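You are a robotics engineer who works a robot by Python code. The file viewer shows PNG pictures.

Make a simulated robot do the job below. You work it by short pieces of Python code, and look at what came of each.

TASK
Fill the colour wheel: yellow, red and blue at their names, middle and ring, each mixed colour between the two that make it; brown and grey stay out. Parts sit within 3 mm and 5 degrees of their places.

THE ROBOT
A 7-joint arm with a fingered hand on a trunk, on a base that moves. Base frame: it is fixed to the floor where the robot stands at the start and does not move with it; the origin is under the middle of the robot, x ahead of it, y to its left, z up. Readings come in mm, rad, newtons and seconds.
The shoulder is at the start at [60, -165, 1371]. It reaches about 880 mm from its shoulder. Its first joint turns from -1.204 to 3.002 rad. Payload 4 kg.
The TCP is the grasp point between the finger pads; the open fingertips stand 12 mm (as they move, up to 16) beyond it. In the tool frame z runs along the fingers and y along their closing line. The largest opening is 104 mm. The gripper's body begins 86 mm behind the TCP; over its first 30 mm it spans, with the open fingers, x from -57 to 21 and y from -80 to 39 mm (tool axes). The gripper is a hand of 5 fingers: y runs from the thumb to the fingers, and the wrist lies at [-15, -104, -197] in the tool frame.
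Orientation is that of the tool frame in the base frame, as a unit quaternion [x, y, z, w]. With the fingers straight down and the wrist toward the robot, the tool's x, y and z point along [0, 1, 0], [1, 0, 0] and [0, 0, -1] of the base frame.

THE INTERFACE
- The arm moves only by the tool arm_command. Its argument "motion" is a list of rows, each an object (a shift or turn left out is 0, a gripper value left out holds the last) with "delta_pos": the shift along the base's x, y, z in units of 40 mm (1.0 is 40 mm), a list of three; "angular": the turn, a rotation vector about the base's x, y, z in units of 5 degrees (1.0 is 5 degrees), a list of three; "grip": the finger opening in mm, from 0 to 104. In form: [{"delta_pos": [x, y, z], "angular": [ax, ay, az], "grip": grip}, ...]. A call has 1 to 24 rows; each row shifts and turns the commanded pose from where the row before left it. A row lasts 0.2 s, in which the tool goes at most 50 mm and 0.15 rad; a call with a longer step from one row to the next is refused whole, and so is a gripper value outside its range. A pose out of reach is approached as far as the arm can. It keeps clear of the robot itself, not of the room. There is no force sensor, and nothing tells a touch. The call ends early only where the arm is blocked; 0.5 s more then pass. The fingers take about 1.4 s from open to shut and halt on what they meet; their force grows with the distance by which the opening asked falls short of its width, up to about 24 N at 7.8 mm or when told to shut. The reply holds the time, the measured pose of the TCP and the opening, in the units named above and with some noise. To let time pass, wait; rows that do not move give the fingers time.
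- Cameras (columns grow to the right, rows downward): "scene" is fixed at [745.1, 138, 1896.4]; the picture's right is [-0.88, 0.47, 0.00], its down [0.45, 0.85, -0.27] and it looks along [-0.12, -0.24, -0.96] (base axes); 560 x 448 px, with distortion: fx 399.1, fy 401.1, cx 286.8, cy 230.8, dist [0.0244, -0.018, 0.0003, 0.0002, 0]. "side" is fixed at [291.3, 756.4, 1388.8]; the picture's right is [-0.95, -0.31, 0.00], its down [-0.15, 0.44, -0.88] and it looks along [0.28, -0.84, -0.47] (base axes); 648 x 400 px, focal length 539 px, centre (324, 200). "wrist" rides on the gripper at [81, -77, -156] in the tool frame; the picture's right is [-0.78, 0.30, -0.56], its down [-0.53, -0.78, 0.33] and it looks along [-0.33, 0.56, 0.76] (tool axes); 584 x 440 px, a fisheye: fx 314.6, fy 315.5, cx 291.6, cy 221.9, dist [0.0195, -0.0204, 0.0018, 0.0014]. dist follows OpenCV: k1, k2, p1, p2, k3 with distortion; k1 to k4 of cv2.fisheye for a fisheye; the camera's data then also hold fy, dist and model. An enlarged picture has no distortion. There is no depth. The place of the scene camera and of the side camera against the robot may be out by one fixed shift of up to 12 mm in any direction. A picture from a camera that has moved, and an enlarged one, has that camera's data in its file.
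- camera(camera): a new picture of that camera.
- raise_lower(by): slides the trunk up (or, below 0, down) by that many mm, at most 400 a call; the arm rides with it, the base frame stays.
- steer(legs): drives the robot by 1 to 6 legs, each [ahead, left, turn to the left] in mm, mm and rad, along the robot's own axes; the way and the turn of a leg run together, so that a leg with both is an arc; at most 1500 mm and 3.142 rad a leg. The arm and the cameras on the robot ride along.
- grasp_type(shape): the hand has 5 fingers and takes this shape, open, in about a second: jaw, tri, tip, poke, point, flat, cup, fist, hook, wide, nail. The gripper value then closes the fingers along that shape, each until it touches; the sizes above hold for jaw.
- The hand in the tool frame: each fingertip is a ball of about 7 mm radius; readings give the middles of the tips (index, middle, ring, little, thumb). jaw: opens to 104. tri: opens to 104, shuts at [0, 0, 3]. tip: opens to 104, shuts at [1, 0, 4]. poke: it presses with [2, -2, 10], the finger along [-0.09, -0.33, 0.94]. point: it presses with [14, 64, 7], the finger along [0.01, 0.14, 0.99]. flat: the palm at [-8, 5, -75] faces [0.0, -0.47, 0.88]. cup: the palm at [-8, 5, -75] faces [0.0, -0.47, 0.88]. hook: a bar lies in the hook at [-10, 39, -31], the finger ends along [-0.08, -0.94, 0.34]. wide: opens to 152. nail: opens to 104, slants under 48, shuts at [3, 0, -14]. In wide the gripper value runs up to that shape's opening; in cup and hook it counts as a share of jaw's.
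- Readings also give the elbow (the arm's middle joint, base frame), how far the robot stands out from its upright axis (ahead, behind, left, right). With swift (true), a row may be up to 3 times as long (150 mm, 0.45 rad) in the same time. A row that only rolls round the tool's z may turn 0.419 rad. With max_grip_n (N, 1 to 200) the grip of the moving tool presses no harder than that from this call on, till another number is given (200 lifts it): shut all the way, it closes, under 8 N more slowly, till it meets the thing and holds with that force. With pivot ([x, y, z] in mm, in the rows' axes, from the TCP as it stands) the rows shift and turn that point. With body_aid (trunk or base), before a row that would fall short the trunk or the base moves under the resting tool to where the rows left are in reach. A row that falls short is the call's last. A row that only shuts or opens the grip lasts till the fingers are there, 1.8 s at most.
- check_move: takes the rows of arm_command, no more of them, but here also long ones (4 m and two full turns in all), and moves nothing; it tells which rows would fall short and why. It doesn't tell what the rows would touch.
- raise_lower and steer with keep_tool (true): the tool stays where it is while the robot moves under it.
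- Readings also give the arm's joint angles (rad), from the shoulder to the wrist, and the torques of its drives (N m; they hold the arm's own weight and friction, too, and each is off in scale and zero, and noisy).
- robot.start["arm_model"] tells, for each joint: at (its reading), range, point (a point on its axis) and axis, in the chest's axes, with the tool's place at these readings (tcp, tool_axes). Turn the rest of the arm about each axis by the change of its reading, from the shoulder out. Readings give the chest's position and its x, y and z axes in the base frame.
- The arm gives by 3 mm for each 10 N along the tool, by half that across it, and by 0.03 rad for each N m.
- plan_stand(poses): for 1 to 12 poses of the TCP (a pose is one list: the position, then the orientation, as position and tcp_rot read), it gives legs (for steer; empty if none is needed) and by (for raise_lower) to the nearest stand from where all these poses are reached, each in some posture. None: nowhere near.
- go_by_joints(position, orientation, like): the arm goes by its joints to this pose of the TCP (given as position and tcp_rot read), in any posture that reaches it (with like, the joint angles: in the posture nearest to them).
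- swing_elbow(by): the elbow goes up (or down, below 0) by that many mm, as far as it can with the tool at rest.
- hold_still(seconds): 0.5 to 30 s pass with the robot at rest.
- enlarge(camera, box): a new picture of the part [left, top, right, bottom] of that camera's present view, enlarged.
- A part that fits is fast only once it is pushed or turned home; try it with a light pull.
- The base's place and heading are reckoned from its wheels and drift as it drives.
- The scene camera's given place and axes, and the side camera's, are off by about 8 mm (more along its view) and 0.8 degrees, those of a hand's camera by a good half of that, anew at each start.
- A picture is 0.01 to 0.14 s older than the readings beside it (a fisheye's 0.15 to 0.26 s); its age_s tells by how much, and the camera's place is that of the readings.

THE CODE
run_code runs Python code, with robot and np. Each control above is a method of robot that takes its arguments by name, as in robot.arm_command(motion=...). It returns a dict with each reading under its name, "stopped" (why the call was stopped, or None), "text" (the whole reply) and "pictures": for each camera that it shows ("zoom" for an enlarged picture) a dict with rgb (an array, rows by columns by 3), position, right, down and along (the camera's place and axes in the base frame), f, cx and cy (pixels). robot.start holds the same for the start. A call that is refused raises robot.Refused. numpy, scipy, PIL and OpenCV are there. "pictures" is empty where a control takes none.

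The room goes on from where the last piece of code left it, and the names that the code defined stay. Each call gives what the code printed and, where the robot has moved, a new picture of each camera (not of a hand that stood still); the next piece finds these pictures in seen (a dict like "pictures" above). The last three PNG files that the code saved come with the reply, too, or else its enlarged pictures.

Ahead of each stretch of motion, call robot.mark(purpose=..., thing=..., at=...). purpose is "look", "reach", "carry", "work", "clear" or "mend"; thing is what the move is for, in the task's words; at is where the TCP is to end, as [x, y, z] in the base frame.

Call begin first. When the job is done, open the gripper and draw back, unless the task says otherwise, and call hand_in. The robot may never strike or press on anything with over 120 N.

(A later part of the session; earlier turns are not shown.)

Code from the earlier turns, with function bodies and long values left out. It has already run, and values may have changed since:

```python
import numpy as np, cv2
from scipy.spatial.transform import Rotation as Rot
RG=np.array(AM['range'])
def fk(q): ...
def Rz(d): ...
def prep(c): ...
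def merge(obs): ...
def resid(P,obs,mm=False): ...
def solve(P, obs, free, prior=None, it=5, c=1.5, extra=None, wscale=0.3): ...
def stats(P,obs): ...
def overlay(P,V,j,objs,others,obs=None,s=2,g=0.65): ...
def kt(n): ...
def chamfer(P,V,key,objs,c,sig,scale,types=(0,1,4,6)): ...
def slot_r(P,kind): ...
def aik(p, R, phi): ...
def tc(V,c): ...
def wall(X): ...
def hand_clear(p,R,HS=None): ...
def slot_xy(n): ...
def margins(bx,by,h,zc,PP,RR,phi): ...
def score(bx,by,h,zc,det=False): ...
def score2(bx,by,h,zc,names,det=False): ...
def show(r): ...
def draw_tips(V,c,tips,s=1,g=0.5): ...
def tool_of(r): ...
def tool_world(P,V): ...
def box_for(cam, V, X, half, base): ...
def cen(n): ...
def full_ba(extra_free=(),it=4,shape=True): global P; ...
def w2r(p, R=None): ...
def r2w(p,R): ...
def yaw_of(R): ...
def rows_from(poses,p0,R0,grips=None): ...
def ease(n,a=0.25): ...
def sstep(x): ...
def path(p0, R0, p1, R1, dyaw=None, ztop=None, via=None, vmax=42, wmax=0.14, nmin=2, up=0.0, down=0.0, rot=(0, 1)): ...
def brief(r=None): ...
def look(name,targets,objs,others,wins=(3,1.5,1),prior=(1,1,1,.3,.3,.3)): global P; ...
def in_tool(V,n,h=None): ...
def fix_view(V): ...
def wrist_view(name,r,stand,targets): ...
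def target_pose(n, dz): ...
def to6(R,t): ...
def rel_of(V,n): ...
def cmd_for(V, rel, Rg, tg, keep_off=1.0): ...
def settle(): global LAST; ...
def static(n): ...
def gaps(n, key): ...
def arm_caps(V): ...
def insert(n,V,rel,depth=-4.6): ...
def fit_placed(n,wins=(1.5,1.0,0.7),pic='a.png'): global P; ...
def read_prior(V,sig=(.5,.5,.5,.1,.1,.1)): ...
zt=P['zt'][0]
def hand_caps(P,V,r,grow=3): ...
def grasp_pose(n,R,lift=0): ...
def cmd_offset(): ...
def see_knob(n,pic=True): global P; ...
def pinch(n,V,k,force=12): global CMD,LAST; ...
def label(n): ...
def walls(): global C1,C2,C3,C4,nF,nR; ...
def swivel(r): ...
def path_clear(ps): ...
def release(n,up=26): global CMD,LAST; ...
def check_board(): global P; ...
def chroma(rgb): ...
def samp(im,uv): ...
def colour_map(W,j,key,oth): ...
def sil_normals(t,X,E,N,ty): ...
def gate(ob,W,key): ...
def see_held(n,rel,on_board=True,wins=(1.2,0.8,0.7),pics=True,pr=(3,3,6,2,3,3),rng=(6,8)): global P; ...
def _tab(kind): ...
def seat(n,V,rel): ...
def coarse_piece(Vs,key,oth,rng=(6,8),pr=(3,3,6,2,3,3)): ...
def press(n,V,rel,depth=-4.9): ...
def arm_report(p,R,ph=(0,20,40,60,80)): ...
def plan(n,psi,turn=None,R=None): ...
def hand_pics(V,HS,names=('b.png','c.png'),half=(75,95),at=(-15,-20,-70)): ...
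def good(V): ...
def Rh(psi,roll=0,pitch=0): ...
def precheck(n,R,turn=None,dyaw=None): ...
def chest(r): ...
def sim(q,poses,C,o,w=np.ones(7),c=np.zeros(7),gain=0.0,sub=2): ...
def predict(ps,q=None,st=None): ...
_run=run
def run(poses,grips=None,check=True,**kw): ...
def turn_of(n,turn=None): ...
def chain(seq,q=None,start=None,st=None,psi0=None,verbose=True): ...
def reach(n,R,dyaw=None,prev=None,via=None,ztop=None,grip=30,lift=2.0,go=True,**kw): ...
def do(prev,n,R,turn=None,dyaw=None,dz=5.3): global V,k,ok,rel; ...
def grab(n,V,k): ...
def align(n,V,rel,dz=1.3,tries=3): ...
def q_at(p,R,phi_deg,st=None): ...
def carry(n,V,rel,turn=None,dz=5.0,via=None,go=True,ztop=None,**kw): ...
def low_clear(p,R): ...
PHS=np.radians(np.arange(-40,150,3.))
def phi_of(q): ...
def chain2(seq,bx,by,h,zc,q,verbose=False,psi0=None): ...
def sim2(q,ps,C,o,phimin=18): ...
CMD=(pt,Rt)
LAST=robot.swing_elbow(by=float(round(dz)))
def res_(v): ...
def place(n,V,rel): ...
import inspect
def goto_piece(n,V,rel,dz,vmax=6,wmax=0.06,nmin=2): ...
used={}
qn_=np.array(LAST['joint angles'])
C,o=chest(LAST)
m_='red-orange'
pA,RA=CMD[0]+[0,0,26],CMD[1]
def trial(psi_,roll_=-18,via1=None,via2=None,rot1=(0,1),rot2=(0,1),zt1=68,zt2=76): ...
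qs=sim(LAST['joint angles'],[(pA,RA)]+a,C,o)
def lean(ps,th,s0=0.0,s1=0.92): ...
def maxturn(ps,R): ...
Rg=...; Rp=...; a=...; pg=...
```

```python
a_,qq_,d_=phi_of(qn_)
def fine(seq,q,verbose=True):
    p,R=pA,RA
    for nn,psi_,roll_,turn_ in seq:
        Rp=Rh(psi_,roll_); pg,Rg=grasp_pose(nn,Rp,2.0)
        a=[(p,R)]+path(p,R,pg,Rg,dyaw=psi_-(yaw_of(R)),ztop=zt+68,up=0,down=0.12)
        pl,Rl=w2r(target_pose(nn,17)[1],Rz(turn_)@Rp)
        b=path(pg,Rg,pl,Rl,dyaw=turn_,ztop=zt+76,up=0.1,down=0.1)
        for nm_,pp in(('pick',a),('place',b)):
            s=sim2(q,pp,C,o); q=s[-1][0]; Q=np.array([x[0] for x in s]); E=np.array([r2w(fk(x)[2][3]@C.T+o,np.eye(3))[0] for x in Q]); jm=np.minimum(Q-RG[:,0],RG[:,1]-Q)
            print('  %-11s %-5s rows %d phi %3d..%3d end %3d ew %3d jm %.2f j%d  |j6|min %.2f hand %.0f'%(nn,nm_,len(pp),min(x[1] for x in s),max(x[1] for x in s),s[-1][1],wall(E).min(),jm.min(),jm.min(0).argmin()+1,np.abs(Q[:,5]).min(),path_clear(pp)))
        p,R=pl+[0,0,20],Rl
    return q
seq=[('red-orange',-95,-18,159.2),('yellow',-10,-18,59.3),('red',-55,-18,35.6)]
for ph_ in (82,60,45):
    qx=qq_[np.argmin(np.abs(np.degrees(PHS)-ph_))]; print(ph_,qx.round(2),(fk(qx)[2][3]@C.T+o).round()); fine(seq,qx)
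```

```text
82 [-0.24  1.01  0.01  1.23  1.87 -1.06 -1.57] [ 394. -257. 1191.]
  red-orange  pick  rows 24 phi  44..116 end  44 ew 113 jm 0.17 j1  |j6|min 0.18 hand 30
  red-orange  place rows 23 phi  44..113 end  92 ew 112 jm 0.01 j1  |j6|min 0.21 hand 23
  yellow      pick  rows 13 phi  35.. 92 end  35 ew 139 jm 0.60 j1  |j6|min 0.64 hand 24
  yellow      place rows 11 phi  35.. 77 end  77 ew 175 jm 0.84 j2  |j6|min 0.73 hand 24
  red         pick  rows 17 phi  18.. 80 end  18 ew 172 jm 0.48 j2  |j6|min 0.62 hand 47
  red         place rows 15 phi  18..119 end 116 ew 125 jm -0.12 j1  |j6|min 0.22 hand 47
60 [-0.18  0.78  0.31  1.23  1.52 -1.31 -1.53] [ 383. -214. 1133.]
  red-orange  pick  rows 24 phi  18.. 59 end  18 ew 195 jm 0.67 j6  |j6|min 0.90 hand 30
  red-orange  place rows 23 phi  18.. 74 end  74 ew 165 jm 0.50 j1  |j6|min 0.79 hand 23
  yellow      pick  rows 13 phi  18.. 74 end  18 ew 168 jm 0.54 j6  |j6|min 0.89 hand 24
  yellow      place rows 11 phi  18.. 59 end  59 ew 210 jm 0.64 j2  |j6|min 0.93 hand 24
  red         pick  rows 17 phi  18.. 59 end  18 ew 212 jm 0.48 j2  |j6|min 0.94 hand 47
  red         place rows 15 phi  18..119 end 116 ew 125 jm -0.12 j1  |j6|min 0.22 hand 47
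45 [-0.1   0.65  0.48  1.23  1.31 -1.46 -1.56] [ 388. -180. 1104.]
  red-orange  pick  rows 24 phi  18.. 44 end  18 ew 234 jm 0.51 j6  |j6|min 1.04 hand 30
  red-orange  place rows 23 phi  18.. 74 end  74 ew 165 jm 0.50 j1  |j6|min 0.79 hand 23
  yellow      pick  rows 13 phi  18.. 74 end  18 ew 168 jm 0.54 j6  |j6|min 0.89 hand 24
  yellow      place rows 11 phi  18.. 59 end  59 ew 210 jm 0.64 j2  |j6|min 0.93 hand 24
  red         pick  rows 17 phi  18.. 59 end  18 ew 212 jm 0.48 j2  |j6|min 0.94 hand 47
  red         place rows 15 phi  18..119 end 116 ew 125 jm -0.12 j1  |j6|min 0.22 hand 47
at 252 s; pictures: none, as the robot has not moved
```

```python
qx=qq_[np.argmin(np.abs(np.degrees(PHS)-60))]
for ps_,ro_ in ((-95,-18),(-80,-18),(-70,-18),(-30,-18),(-10,-18),(10,-18),(25,-18)):
    print('red',ps_); fine([('red-orange',-95,-18,159.2),('yellow',-10,-18,59.3),('red',ps_,ro_,35.6)],qx)
```

```text
red -95
  red-orange  pick  rows 24 phi  18.. 59 end  18 ew 195 jm 0.67 j6  |j6|min 0.90 hand 30
  red-orange  place rows 23 phi  18.. 74 end  74 ew 165 jm 0.50 j1  |j6|min 0.79 hand 23
  yellow      pick  rows 13 phi  18.. 74 end  18 ew 168 jm 0.54 j6  |j6|min 0.89 hand 24
  yellow      place rows 11 phi  18.. 59 end  59 ew 210 jm 0.64 j2  |j6|min 0.93 hand 24
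  red         pick  rows 21 phi  18.. 59 end  18 ew 212 jm 0.25 j6  |j6|min 0.92 hand 24
  red         place rows 15 phi  18..116 end 116 ew 124 jm 0.03 j1  |j6|min 0.95 hand 24
red -80
  red-orange  pick  rows 24 phi  18.. 59 end  18 ew 195 jm 0.67 j6  |j6|min 0.90 hand 30
  red-orange  place rows 23 phi  18.. 74 end  74 ew 165 jm 0.50 j1  |j6|min 0.79 hand 23
  yellow      pick  rows 13 phi  18.. 74 end  18 ew 168 jm 0.54 j6  |j6|min 0.89 hand 24
  yellow      place rows 11 phi  18.. 59 end  59 ew 210 jm 0.64 j2  |j6|min 0.93 hand 24
  red         pick  rows 20 phi  18.. 59 end  18 ew 212 jm 0.35 j6  |j6|min 0.92 hand 47
  red         place rows 15 phi  18..116 end 116 ew 126 jm -0.05 j1  |j6|min 0.66 hand 47
red -70
  red-orange  pick  rows 24 phi  18.. 59 end  18 ew 195 jm 0.67 j6  |j6|min 0.90 hand 30
  red-orange  place rows 23 phi  18.. 74 end  74 ew 165 jm 0.50 j1  |j6|min 0.79 hand 23
  yellow      pick  rows 13 phi  18.. 74 end  18 ew 168 jm 0.54 j6  |j6|min 0.89 hand 24
  yellow      place rows 11 phi  18.. 59 end  59 ew 210 jm 0.64 j2  |j6|min 0.93 hand 24
  red         pick  rows 18 phi  18.. 59 end  18 ew 212 jm 0.42 j2  |j6|min 0.93 hand 54
  red         place rows 15 phi  18..116 end 116 ew 128 jm -0.08 j1  |j6|min 0.47 hand 54
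red -30
  red-orange  pick  rows 24 phi  18.. 59 end  18 ew 195 jm 0.67 j6  |j6|min 0.90 hand 30
  red-orange  place rows 23 phi  18.. 74 end  74 ew 165 jm 0.50 j1  |j6|min 0.79 hand 23
  yellow      pick  rows 13 phi  18.. 74 end  18 ew 168 jm 0.54 j6  |j6|min 0.89 hand 24
  yellow      place rows 11 phi  18.. 59 end  59 ew 210 jm 0.64 j2  |j6|min 0.93 hand 24
  red         pick  rows 14 phi  18.. 59 end  18 ew 213 jm 0.54 j2  |j6|min 0.96 hand 37
  red         place rows 15 phi  18..119 end 110 ew 103 jm -0.36 j1  |j6|min 0.07 hand 37
red -10
  red-orange  pick  rows 24 phi  18.. 59 end  18 ew 195 jm 0.67 j6  |j6|min 0.90 hand 30
  red-orange  place rows 23 phi  18.. 74 end  74 ew 165 jm 0.50 j1  |j6|min 0.79 hand 23
  yellow      pick  rows 13 phi  18.. 74 end  18 ew 168 jm 0.54 j6  |j6|min 0.89 hand 24
  yellow      place rows 11 phi  18.. 59 end  59 ew 210 jm 0.64 j2  |j6|min 0.93 hand 24
  red         pick  rows 12 phi  18.. 59 end  18 ew 213 jm 0.58 j2  |j6|min 0.90 hand 33
  red         place rows 15 phi  18.. 98 end  95 ew 129 jm 0.12 j1  |j6|min 0.50 hand 33
red 10
  red-orange  pick  rows 24 phi  18.. 59 end  18 ew 195 jm 0.67 j6  |j6|min 0.90 hand 30
  red-orange  place rows 23 phi  18.. 74 end  74 ew 165 jm 0.50 j1  |j6|min 0.79 hand 23
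  yellow      pick  rows 13 phi  18.. 74 end  18 ew 168 jm 0.54 j6  |j6|min 0.89 hand 24
  yellow      place rows 11 phi  18.. 59 end  59 ew 210 jm 0.64 j2  |j6|min 0.93 hand 24
  red         pick  rows 12 phi  20.. 59 end  20 ew 213 jm 0.63 j2  |j6|min 0.86 hand 22
  red         place rows 15 phi  20.. 80 end  80 ew 163 jm 0.38 j1  |j6|min 0.90 hand 22
red 25
  red-orange  pick  rows 24 phi  18.. 59 end  18 ew 195 jm 0.67 j6  |j6|min 0.90 hand 30
  red-orange  place rows 23 phi  18.. 74 end  74 ew 165 jm 0.50 j1  |j6|min 0.79 hand 23
  yellow      pick  rows 13 phi  18.. 74 end  18 ew 168 jm 0.54 j6  |j6|min 0.89 hand 24
  yellow      place rows 11 phi  18.. 59 end  59 ew 210 jm 0.64 j2  |j6|min 0.93 hand 24
  red         pick  rows 12 phi  26.. 59 end  26 ew 213 jm 0.70 j2  |j6|min 0.88 hand 11
  red         place rows 15 phi  26.. 80 end  80 ew 160 jm 0.47 j1  |j6|min 0.91 hand 11
at 252 s; pictures: none, as the robot has not moved
```

```python
release('yellow-orange'); n='red-orange'
pg,Rg=grasp_pose(n,Rh(-95),0)
robot.mark(purpose='reach',thing=label(n),at=pg.round(1).tolist())
LAST=robot.swing_elbow(by=-62); print(LAST['stopped'],LAST['elbow'],swivel(LAST),LAST['position'],CMD[0].round(1),yaw_of(tool_of(LAST)[0]),yaw_of(CMD[1]))
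ps=reach(n,Rh(-95),dyaw=-95-yaw_of(CMD[1]),go=False); print(predict(ps))
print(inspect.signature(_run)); 
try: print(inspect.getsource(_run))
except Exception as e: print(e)
```

```text
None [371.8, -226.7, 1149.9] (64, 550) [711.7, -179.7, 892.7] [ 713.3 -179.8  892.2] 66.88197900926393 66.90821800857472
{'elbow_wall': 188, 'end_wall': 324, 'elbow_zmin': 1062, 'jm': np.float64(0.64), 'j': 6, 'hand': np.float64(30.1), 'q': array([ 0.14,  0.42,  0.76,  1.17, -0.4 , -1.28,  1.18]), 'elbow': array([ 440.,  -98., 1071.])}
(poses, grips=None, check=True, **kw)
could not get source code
at 255 s; pictures: scene, wrist, side
```

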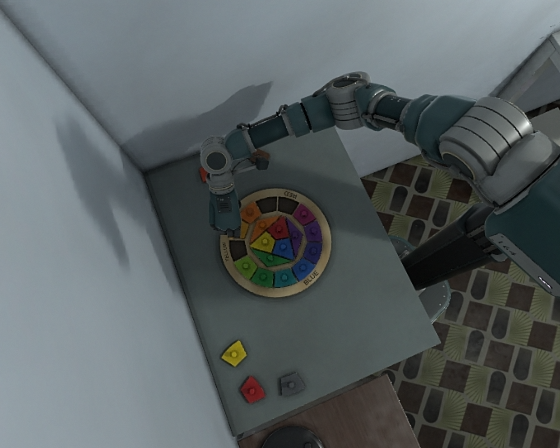

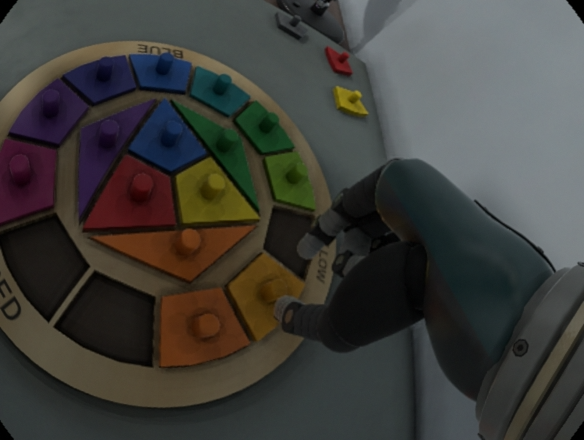

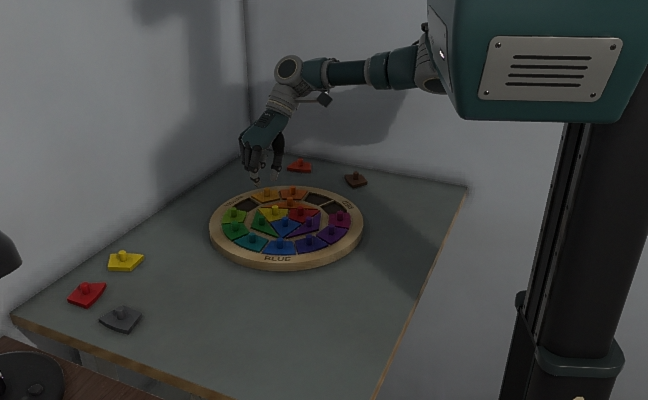

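```python
V,k=reach(n,Rh(-95),dyaw=-95-yaw_of(CMD[1]),prev='yellow-orange'); print(k)
```

```text
predicted {'elbow_wall': 188, 'end_wall': 324, 'elbow_zmin': 1062, 'jm': np.float64(0.64), 'j': 6, 'hand': np.float64(30.1), 'q': array([ 0.14,  0.42,  0.76,  1.17, -0.4 , -1.28,  1.18]), 'elbow': array([ 440.,  -98., 1071.])}
t 260.8 pos [ 707.6 -385.3  851.7] err [-1.4 -3.  -0.3] [-0.26  0.3   0.16] yaw -94.9 grip 32.5 q [ 0.14  0.4   0.78  1.18 -0.41 -1.28  1.16] elbow [434.6, -96.7, 1071.1] chest z 1371.7
rows 23 swivel (12, 574)
board moved [0.01 0.04 0.  ] [0.06 0.06 0.04]
placed yellow-orange {('side', 'pc'): (65, 0.075), ('scene', 'pc'): (45, 0.046)} {'dxy': array([ 0.22, -0.47]), 'dyaw': np.float64(0.37), 'h': np.float64(-4.17), 'hmin': np.float64(-4.31), 'hmax': np.float64(-4.03), 'tilt': array([0.26, 0.12]), 'gap': np.float64(-0.03)} [0.11 0.16 0.37 0.14 0.31 0.32]
w104 {('w104', 'board'): (10, 0.102), ('w104', 'pc'): (91, 0.059)} {('w104', 'pc'): (65, 0.05)} vs reading [ 1.52  0.2  -1.34  0.04  0.13 -0.01] sd [0.16 0.16 0.32 0.18 0.15 0.17]
  knob in tool [ 0.01 -2.45  2.84]
[ 0.00695429 -2.45163621  2.84378846]
at 261 s; pictures: scene, wrist, side, b.png, a.png
```

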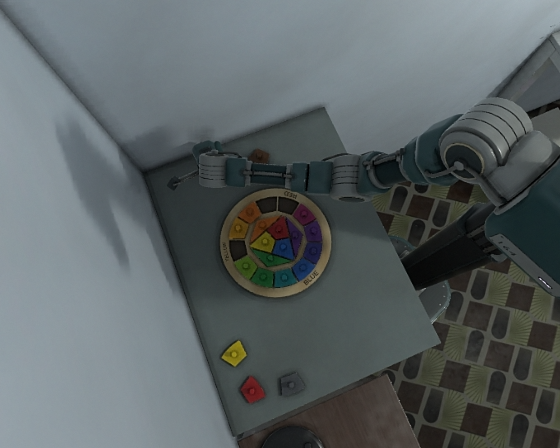

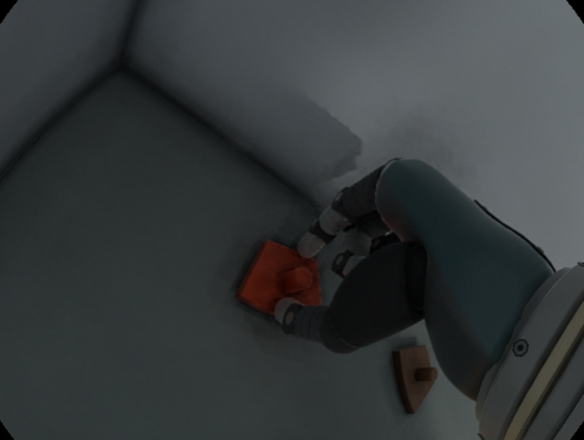

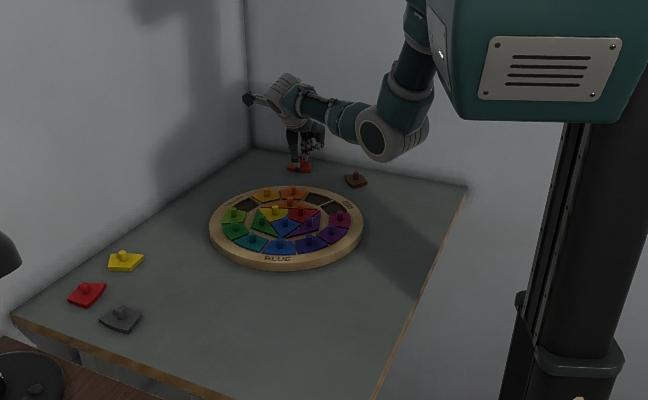

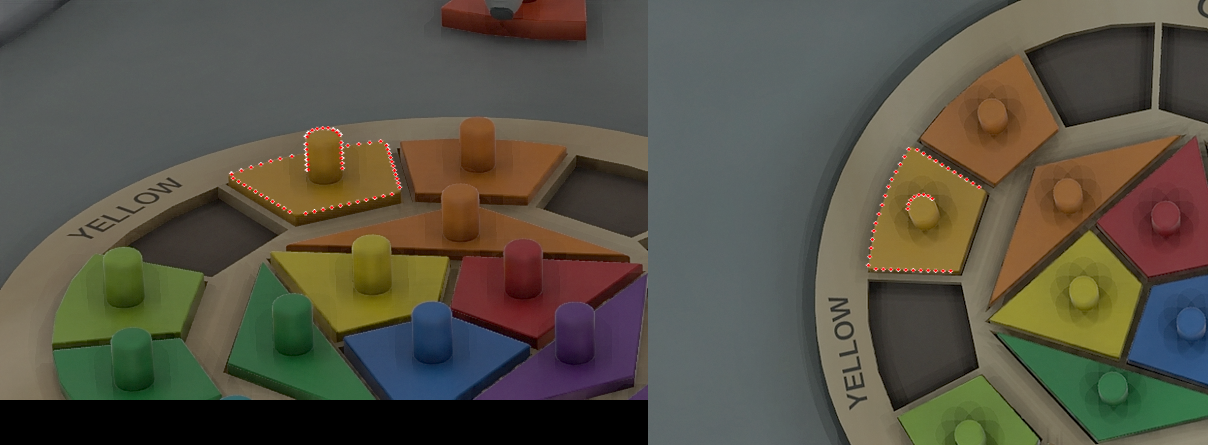

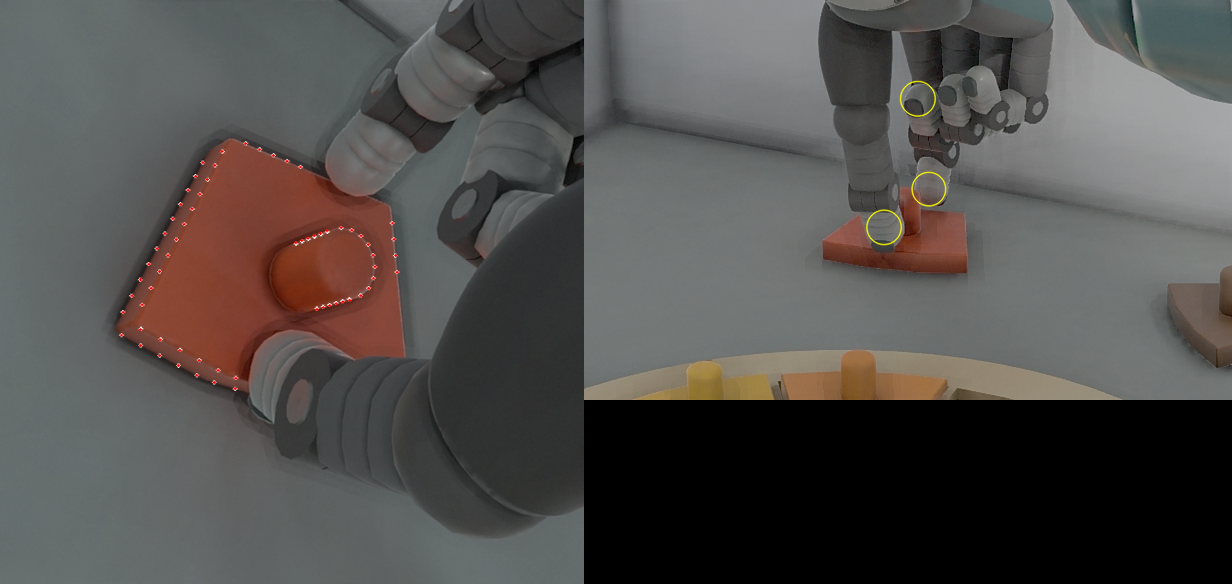

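```python
V,rel=grab(n,V,k)
ps=carry(n,V,rel,turn=159,dz=6.0,go=False); print(len(ps),predict(ps), maxturn(ps,CMD[1]))
```

```text
t 262.5 pos [ 708.1 -381.   851.4] err [-0.9 -1.4 -1.1] [-0.26  0.3   0.28] yaw -94.8 grip 12.7 q [ 0.14  0.4   0.77  1.19 -0.42 -1.28  1.17] elbow [434.3, -95.7, 1070.3] chest z 1371.7
[2.3, 4.2, 2.9] [0.3, -19.1, 2.0]
w105 {('w105', 'board'): (47, 0.215), ('w105', 'pc'): (101, 0.18)} vs reading [ 0.81 -0.98  0.28 -0.05 -0.07 -0.05]
  held q 0.74 {('w105', 'pc'): (46, 0.032), ('side', 'pc'): (55, 0.084)} sd [0.08 0.11 0.3  0.12 0.3  0.28] fine-coarse [ 0.05  0.02  0.18  0.25 -0.05  0.04]
  slip [-0.37 -1.05 -0.11] [ 0.06  0.09 -0.88]
  knob [ 0.98 -7.88  3.74] turned [1.25 8.44 0.84]
23 {'elbow_wall': 171, 'end_wall': 175, 'elbow_zmin': 1059, 'jm': np.float64(0.44), 'j': 1, 'hand': np.float64(32.9), 'q': array([-0.63,  0.75,  0.53,  1.52,  1.61, -1.19, -1.51]), 'elbow': array([ 284., -232., 1166.])} 0.13785841073990887
at 262 s; pictures: scene, wrist, side, 1165_zoom.png, 1166_zoom.png, 1167_zoom.png
```

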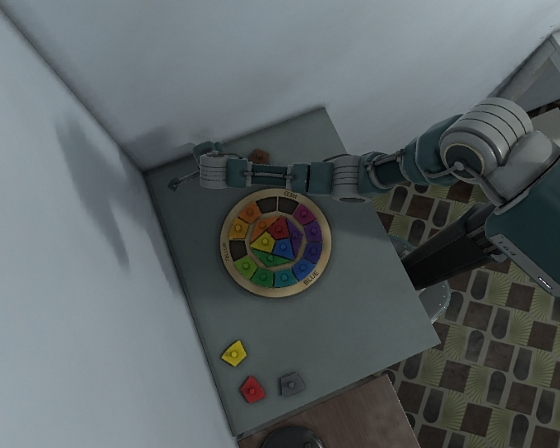

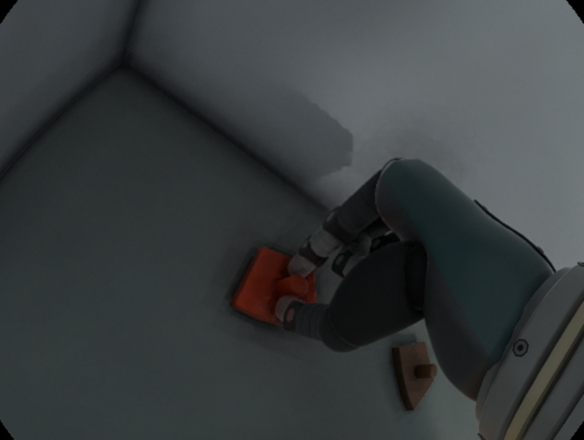

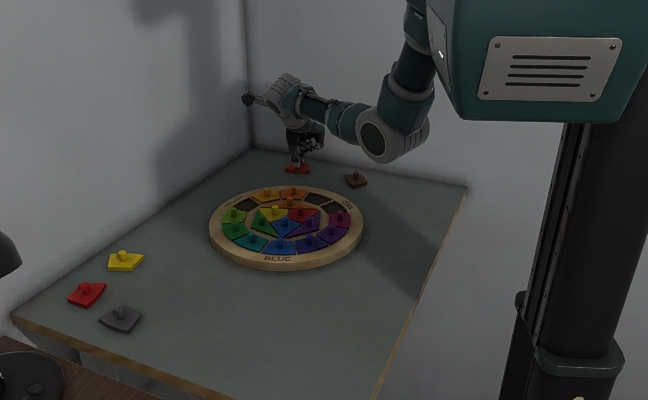

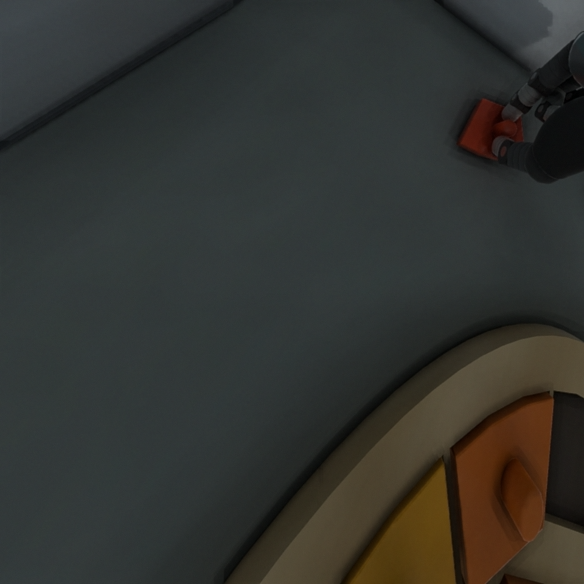

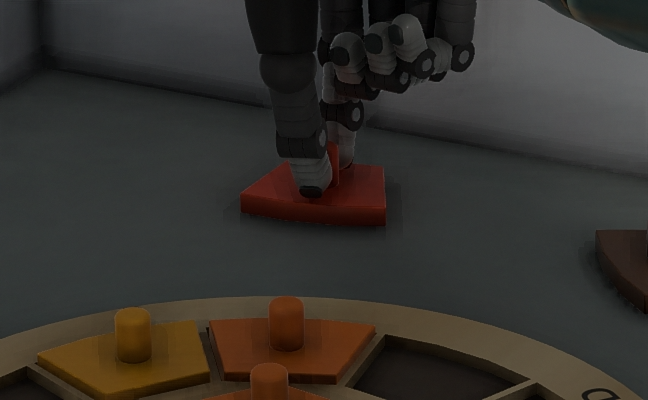

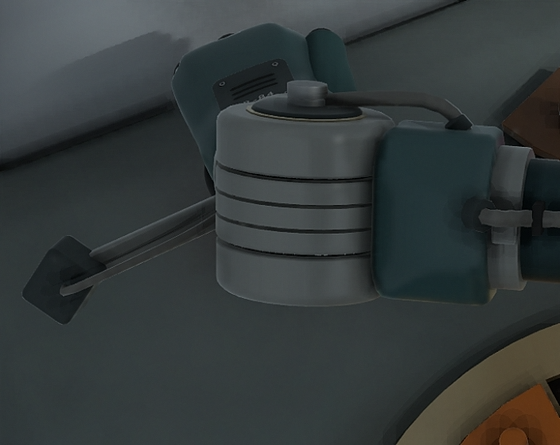

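```python
V,rel=carry(n,V,rel,turn=159,dz=6.3); print(swivel(LAST),V['q'],V['res'])
```

```text
predicted {'elbow_wall': 171, 'end_wall': 175, 'elbow_zmin': 1059, 'jm': np.float64(0.44), 'j': 1, 'hand': np.float64(32.9), 'q': array([-0.63,  0.75,  0.54,  1.52,  1.61, -1.19, -1.51]), 'elbow': array([ 284., -232., 1166.])}
t 268.7 pos [ 613.3 -203.4  874.4] err [-0.   0.2 -0.7] [ 0.12 -0.12 -0.01] yaw 63.5 grip 5.9 q [-0.64  0.75  0.53  1.53  1.61 -1.18 -1.5 ] elbow [274.5, -235.5, 1166.2] chest z 1371.5
23 rows [1.6, 5.3, 4.2] [0.1, -17.6, 3.1]
w106 {('w106', 'board'): (144, 0.057), ('w106', 'pc'): (566, 0.17)} vs reading [-1.33 -1.92 -0.14 -0.1  -0.09 -0.09]
  held q 0.58 {('w106', 'pc'): (48, 0.025), ('side', 'pc'): (50, 0.117), ('scene', 'pc'): (26, 0.075)} sd [0.1  0.1  0.27 0.14 0.4  0.35] fine-coarse [ 0.4   0.16 -0.06  0.54  1.01 -0.22]
  slip [0.4  1.14 1.37] [ 2.27 -1.13  2.43]
   {'dxy': array([-1.09, -0.51]), 'dyaw': np.float64(-2.56), 'h': np.float64(3.23), 'hmin': np.float64(1.99), 'hmax': np.float64(4.44), 'tilt': array([-2.5 , -0.16]), 'gap': np.float64(-1.11)}
(74, 507) 0.5775566293914309 0.07358319323073204
at 269 s; pictures: scene, wrist, side, a.png
```

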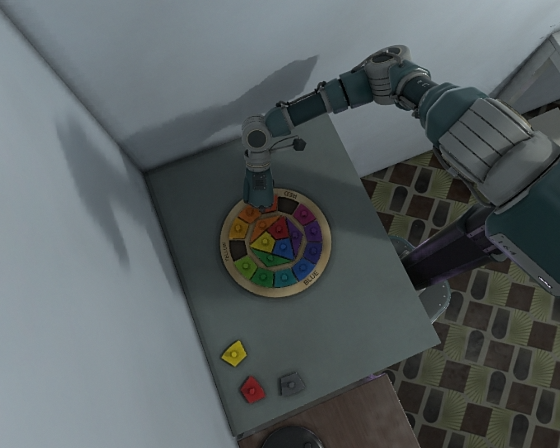

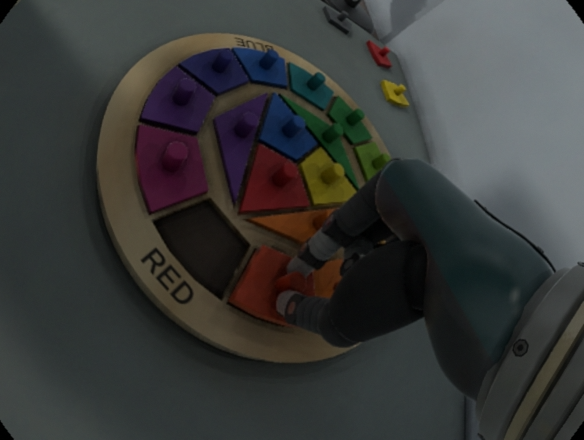

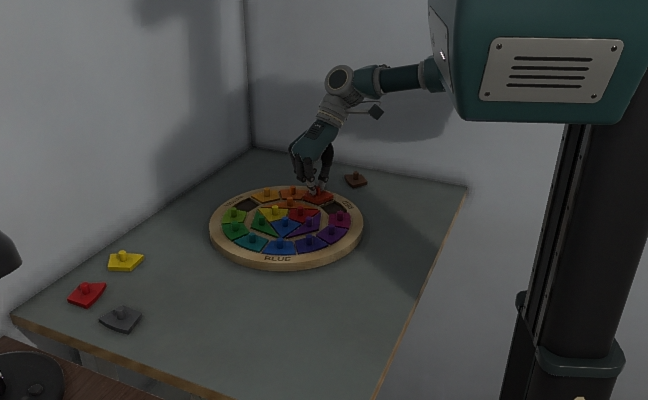

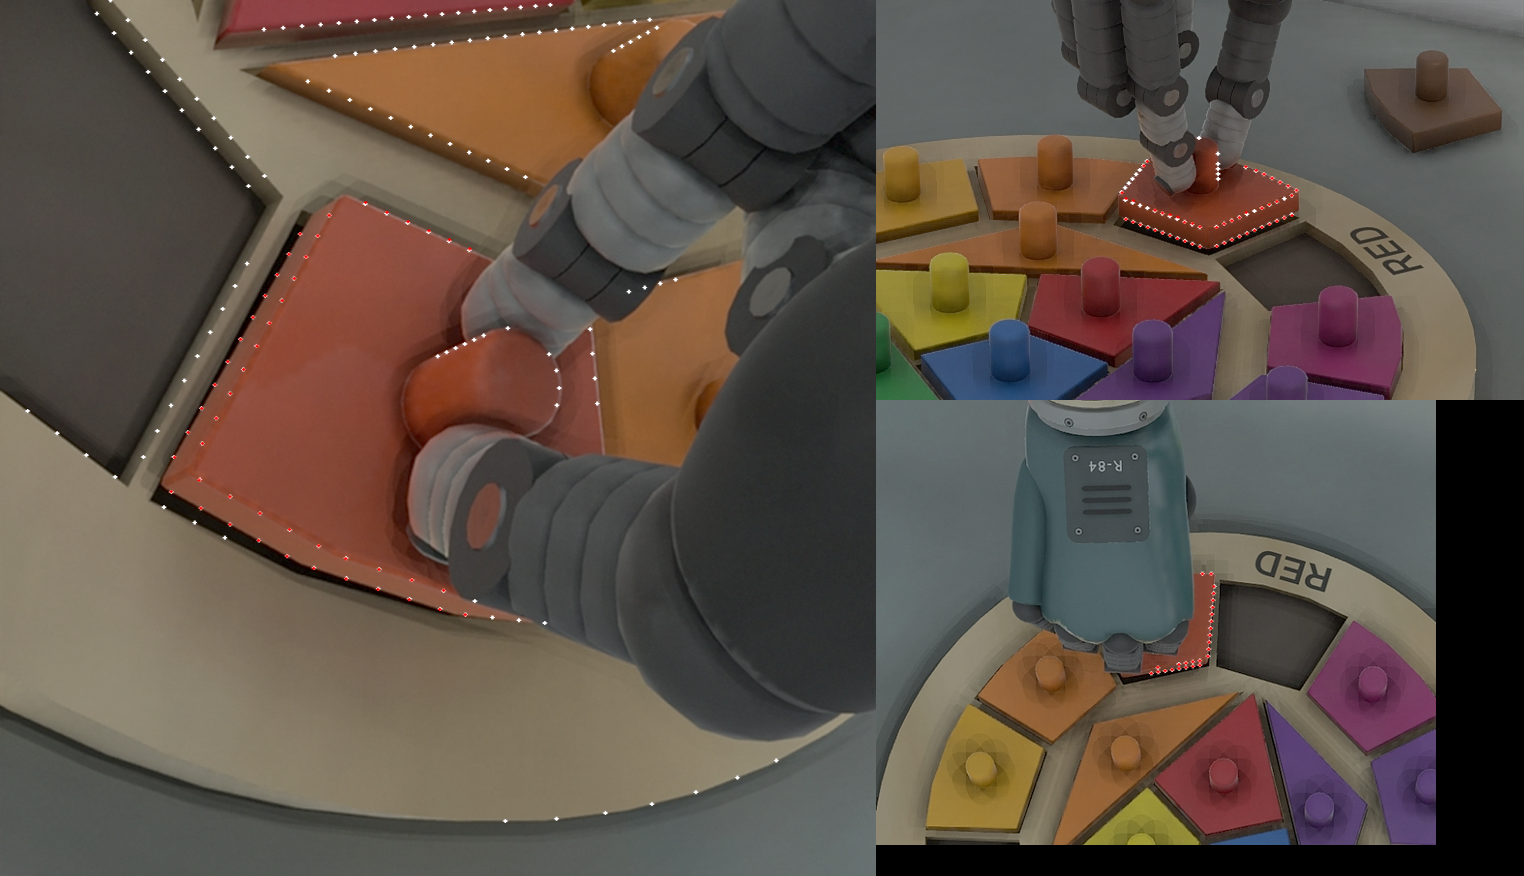

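```python
V,rel,ok=place(n,V,rel); print(ok,swivel(LAST))
```

```text
w107 {('w107', 'board'): (141, 0.075), ('w107', 'pc'): (538, 0.161)} vs reading [-0.23 -0.16 -0.81  0.   -0.01 -0.  ]
  held q 0.54 {('w107', 'pc'): (38, 0.067), ('side', 'pc'): (51, 0.294), ('scene', 'pc'): (23, 0.101)} sd [0.13 0.1  0.31 0.14 0.42 0.4 ] fine-coarse [-0.54  0.44  0.26  0.65  0.66 -0.65]
  slip [ 1.   -0.34 -0.09] [ 0.95 -1.44  0.57]
   {'dxy': array([-0.93,  0.35]), 'dyaw': np.float64(-0.49), 'h': np.float64(1.34), 'hmin': np.float64(0.57), 'hmax': np.float64(2.23), 'tilt': array([-1.22, -0.82]), 'gap': np.float64(-0.51)}
t 271.8 pos [ 613.5 -206.7  866.7] err [-2.  -2.  -0.8] [ 0.13 -0.15  0.16] yaw 66.6 grip 5.7 q [-0.57  0.77  0.49  1.42  1.68 -1.25 -1.6 ] elbow [292.9, -233.1, 1160.2] chest z 1371.5
w108 {('w108', 'board'): (159, 0.07), ('w108', 'pc'): (525, 0.172)} vs reading [ 0.12  0.93 -0.21 -0.14 -0.14 -0.09]
  held q 1.00 {('w108', 'pc'): (26, 0.059), ('side', 'pc'): (30, 0.179), ('scene', 'pc'): (12, 0.221)} sd [0.16 0.14 0.4  0.16 0.45 0.5 ] fine-coarse [ 0.42 -0.02 -0.61  0.35  0.88  0.35]
  slip [-0.39  0.17 -0.36] [-0.69  0.63  0.63]
   {'dxy': array([-0.21,  0.36]), 'dyaw': np.float64(-0.58), 'h': np.float64(-4.32), 'hmin': np.float64(-4.68), 'hmax': np.float64(-3.97), 'tilt': array([0.63, 0.2 ]), 'gap': np.float64(0.07)}
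seated True
True (74, 532)
at 272 s; pictures: scene, wrist, side, a.png
```

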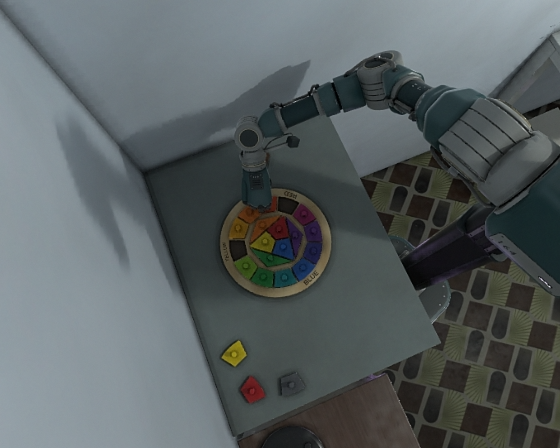

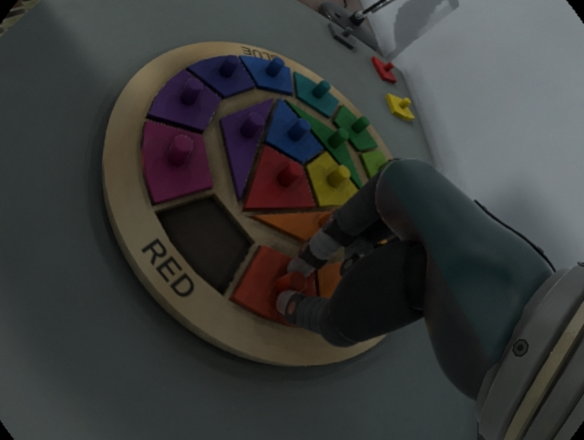

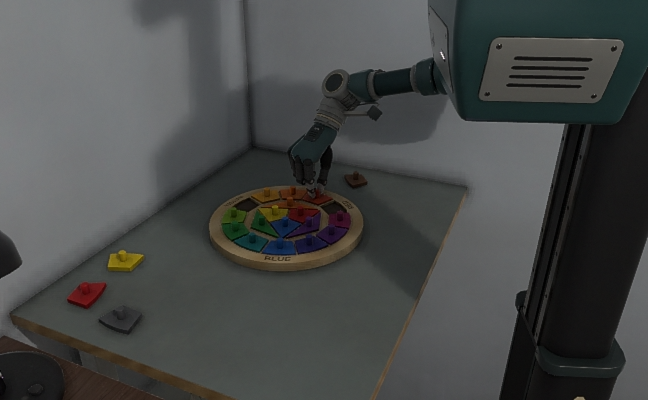

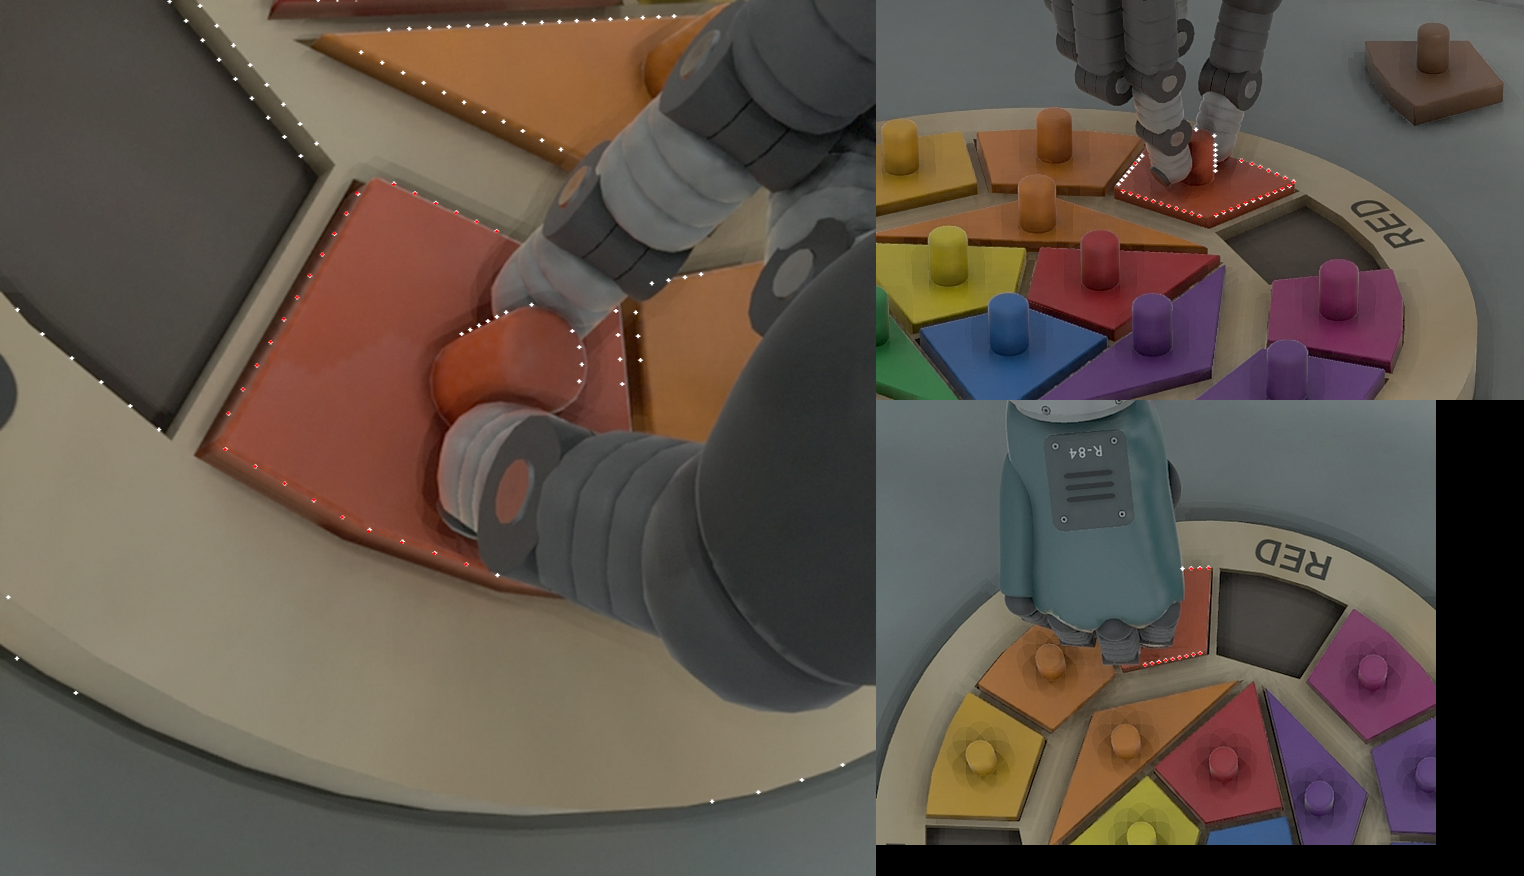

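```python
def release(n,up=26,grip=28):
    global LAST,CMD
    robot.mark(purpose='clear',thing=label(n),at=(CMD[0]+[0,0,up]).round(1).tolist())
    LAST=robot.arm_command(motion=[{'grip':grip},{'delta_pos':[0,0,0.4*up/40]},{'delta_pos':[0,0,0.6*up/40]}]); CMD=(CMD[0]+[0,0,up],CMD[1])
    assert not LAST['stopped'],LAST['text']
precheck('yellow',Rh(-10),59)
release('red-orange',grip=33); n='yellow'
V,k=reach(n,Rh(-10),dyaw=-10-yaw_of(CMD[1]),prev='red-orange',grip=33); print(k)
```

```text
yellow -10 clear 22.8 22.8 every row is in reach
  predicted {'elbow_wall': 170, 'end_wall': 449, 'elbow_zmin': 1046, 'jm': np.float64(0.5), 'j': 2, 'hand': np.float64(22.8), 'q': array([ 0.26,  0.1 , -0.03,  1.38, -0.2 , -1.06,  0.52]), 'elbow': array([ 455.,   26., 1049.])}
t 277.7 pos [865.2 100.7 852.6] err [-1.4 -1.9  0.1] [-0.23 -0.25  0.11] yaw -10.0 grip 32.5 q [ 0.26  0.22 -0.18  1.4  -0.13 -1.08  0.66] elbow [459.5, -12.6, 1055.1] chest z 1370.0
rows 12 swivel (20, 531)
board moved [ 0.    0.05 -0.  ] [0.07 0.07 0.06]
placed red-orange {('side', 'pc'): (65, 0.076), ('scene', 'pc'): (34, 0.075)} {'dxy': array([ 0.37, -0.02]), 'dyaw': np.float64(-0.76), 'h': np.float64(-4.24), 'hmin': np.float64(-4.46), 'hmax': np.float64(-3.99), 'tilt': array([ 0.57, -0.1 ]), 'gap': np.float64(0.09)} [0.14 0.18 0.44 0.15 0.3  0.28]
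w109 {('w109', 'board'): (9, 0.873), ('w109', 'pc'): (186, 0.11)} {('w109', 'pc'): (59, 0.107)} vs reading [ 0.68  1.52  0.2  -0.01  0.04 -0.01] sd [0.11 0.08 0.17 0.12 0.19 0.05]
  knob in tool [0.86 0.95 4.78]
[0.8557363  0.94706389 4.78391235]
at 278 s; pictures: scene, wrist, side, b.png, a.png
```

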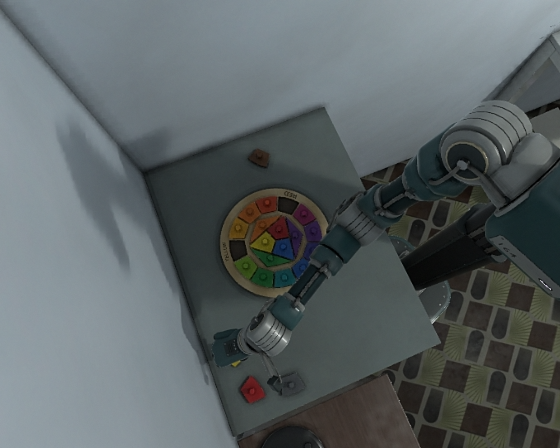

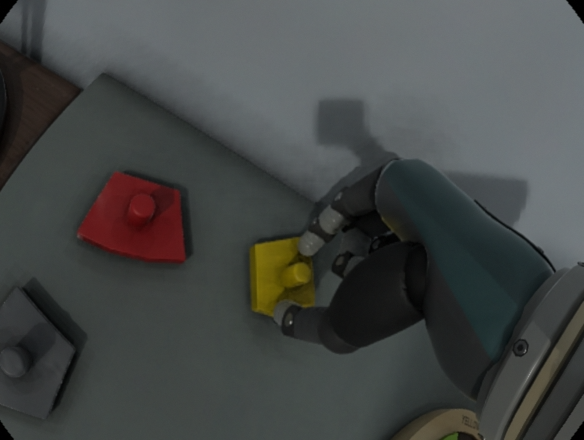

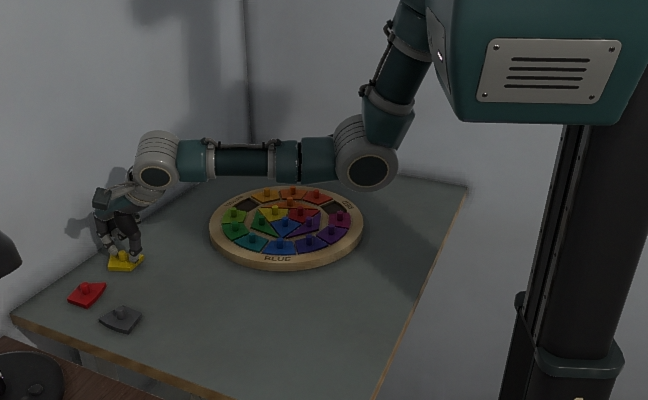

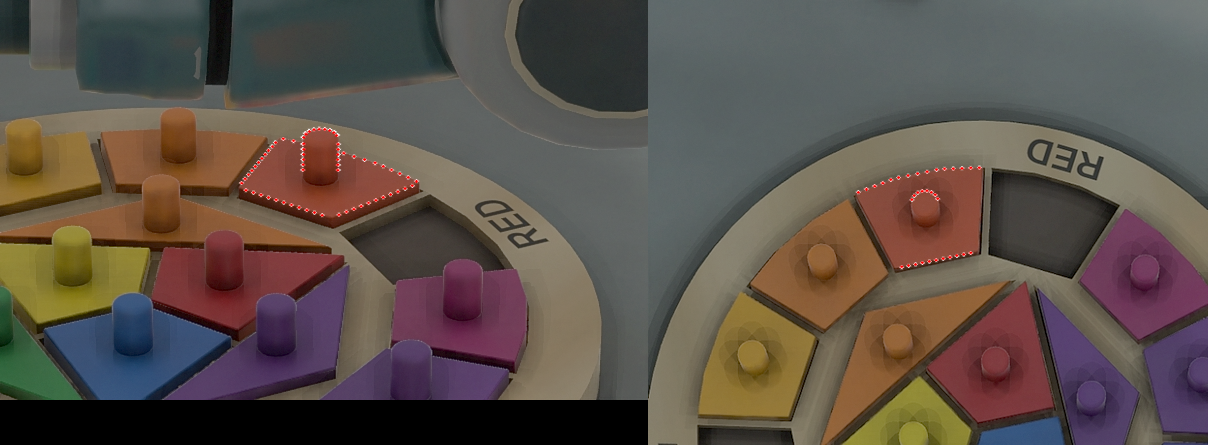

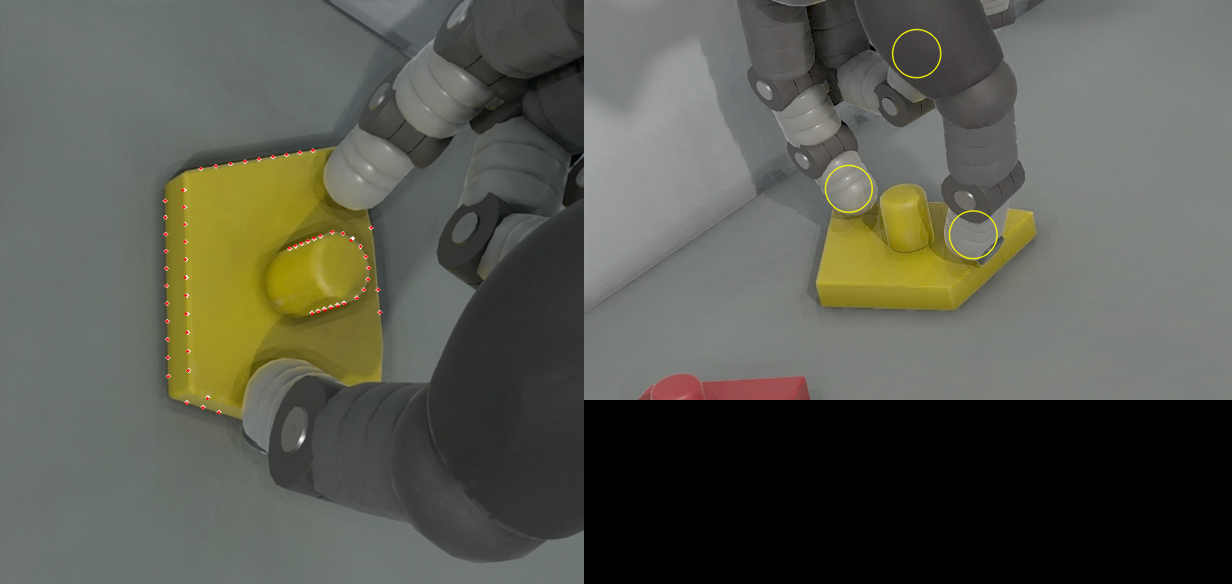

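```python
V,rel=grab(n,V,k)
V,rel=carry(n,V,rel,turn=59,dz=6.3); print(swivel(LAST),V['q'],V['res'])
```

```text
t 280.1 pos [865.8 103.5 849.9] err [-1.6  0.4 -1.1] [-0.23 -0.25  0.11] yaw -10.0 grip 12.5 q [ 0.26  0.22 -0.19  1.39 -0.13 -1.08  0.66] elbow [458.9, -10.1, 1051.5] chest z 1370.0
[2.2, 6.1, 2.8] [-0.3, -17.0, 1.7]
w110 {('w110', 'board'): (7, 0.38), ('w110', 'pc'): (129, 0.081)} vs reading [ 0.45 -0.19  0.68  0.12  0.06  0.01]
  held q 0.82 {('w110', 'pc'): (46, 0.041), ('side', 'pc'): (60, 0.094), ('scene', 'pc'): (5, 0.376)} sd [0.1  0.12 0.28 0.17 0.3  0.37] fine-coarse [-0.08  0.1   0.07  0.3   0.02 -0.32]
  slip [ 1.33 -0.15  0.46] [-0.44 -0.21 -0.03]
  knob [ 1.   -5.14  2.32] turned [-5.51  2.23  0.05]
  predicted {'elbow_wall': 173, 'end_wall': 180, 'elbow_zmin': 1055, 'jm': np.float64(0.63), 'j': 2, 'hand': np.float64(22.1), 'q': array([-0.25,  0.92,  0.07,  1.45,  1.51, -0.88, -1.01]), 'elbow': array([ 386., -237., 1167.])}
t 283.2 pos [ 740.5 -133.2  872.9] err [-2.7 -0.7 -0.9] [-0.05 -0.02 -0.23] yaw 49.0 grip 12.5 q [-0.27  0.94  0.06  1.48  1.51 -0.85 -0.99] elbow [377.5, -247.2, 1172.6] chest z 1371.9
11 rows [2.2, 6.1, 2.8] [-0.3, -17.0, 1.7]
w111 {('w111', 'board'): (144, 0.076), ('w111', 'pc'): (745, 0.144)} vs reading [-0.18  0.03  0.46 -0.07 -0.16 -0.03]
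  held q 0.52 {('w111', 'pc'): (47, 0.103), ('side', 'pc'): (50, 0.087), ('scene', 'pc'): (30, 0.038)} sd [0.12 0.09 0.28 0.18 0.46 0.34] fine-coarse [ 0.54 -0.35  0.69 -0.05 -0.02  0.51]
  slip [-0.13  0.15  1.22] [ 1.04 -0.45  0.09]
   {'dxy': array([-2.64, -0.64]), 'dyaw': np.float64(-0.35), 'h': np.float64(3.81), 'hmin': np.float64(3.22), 'hmax': np.float64(4.51), 'tilt': array([-1.21,  0.15]), 'gap': np.float64(-1.85)}
(76, 519) 0.5216693674473769 0.08548114416510089
at 283 s; pictures: scene, wrist, side, a.png
```

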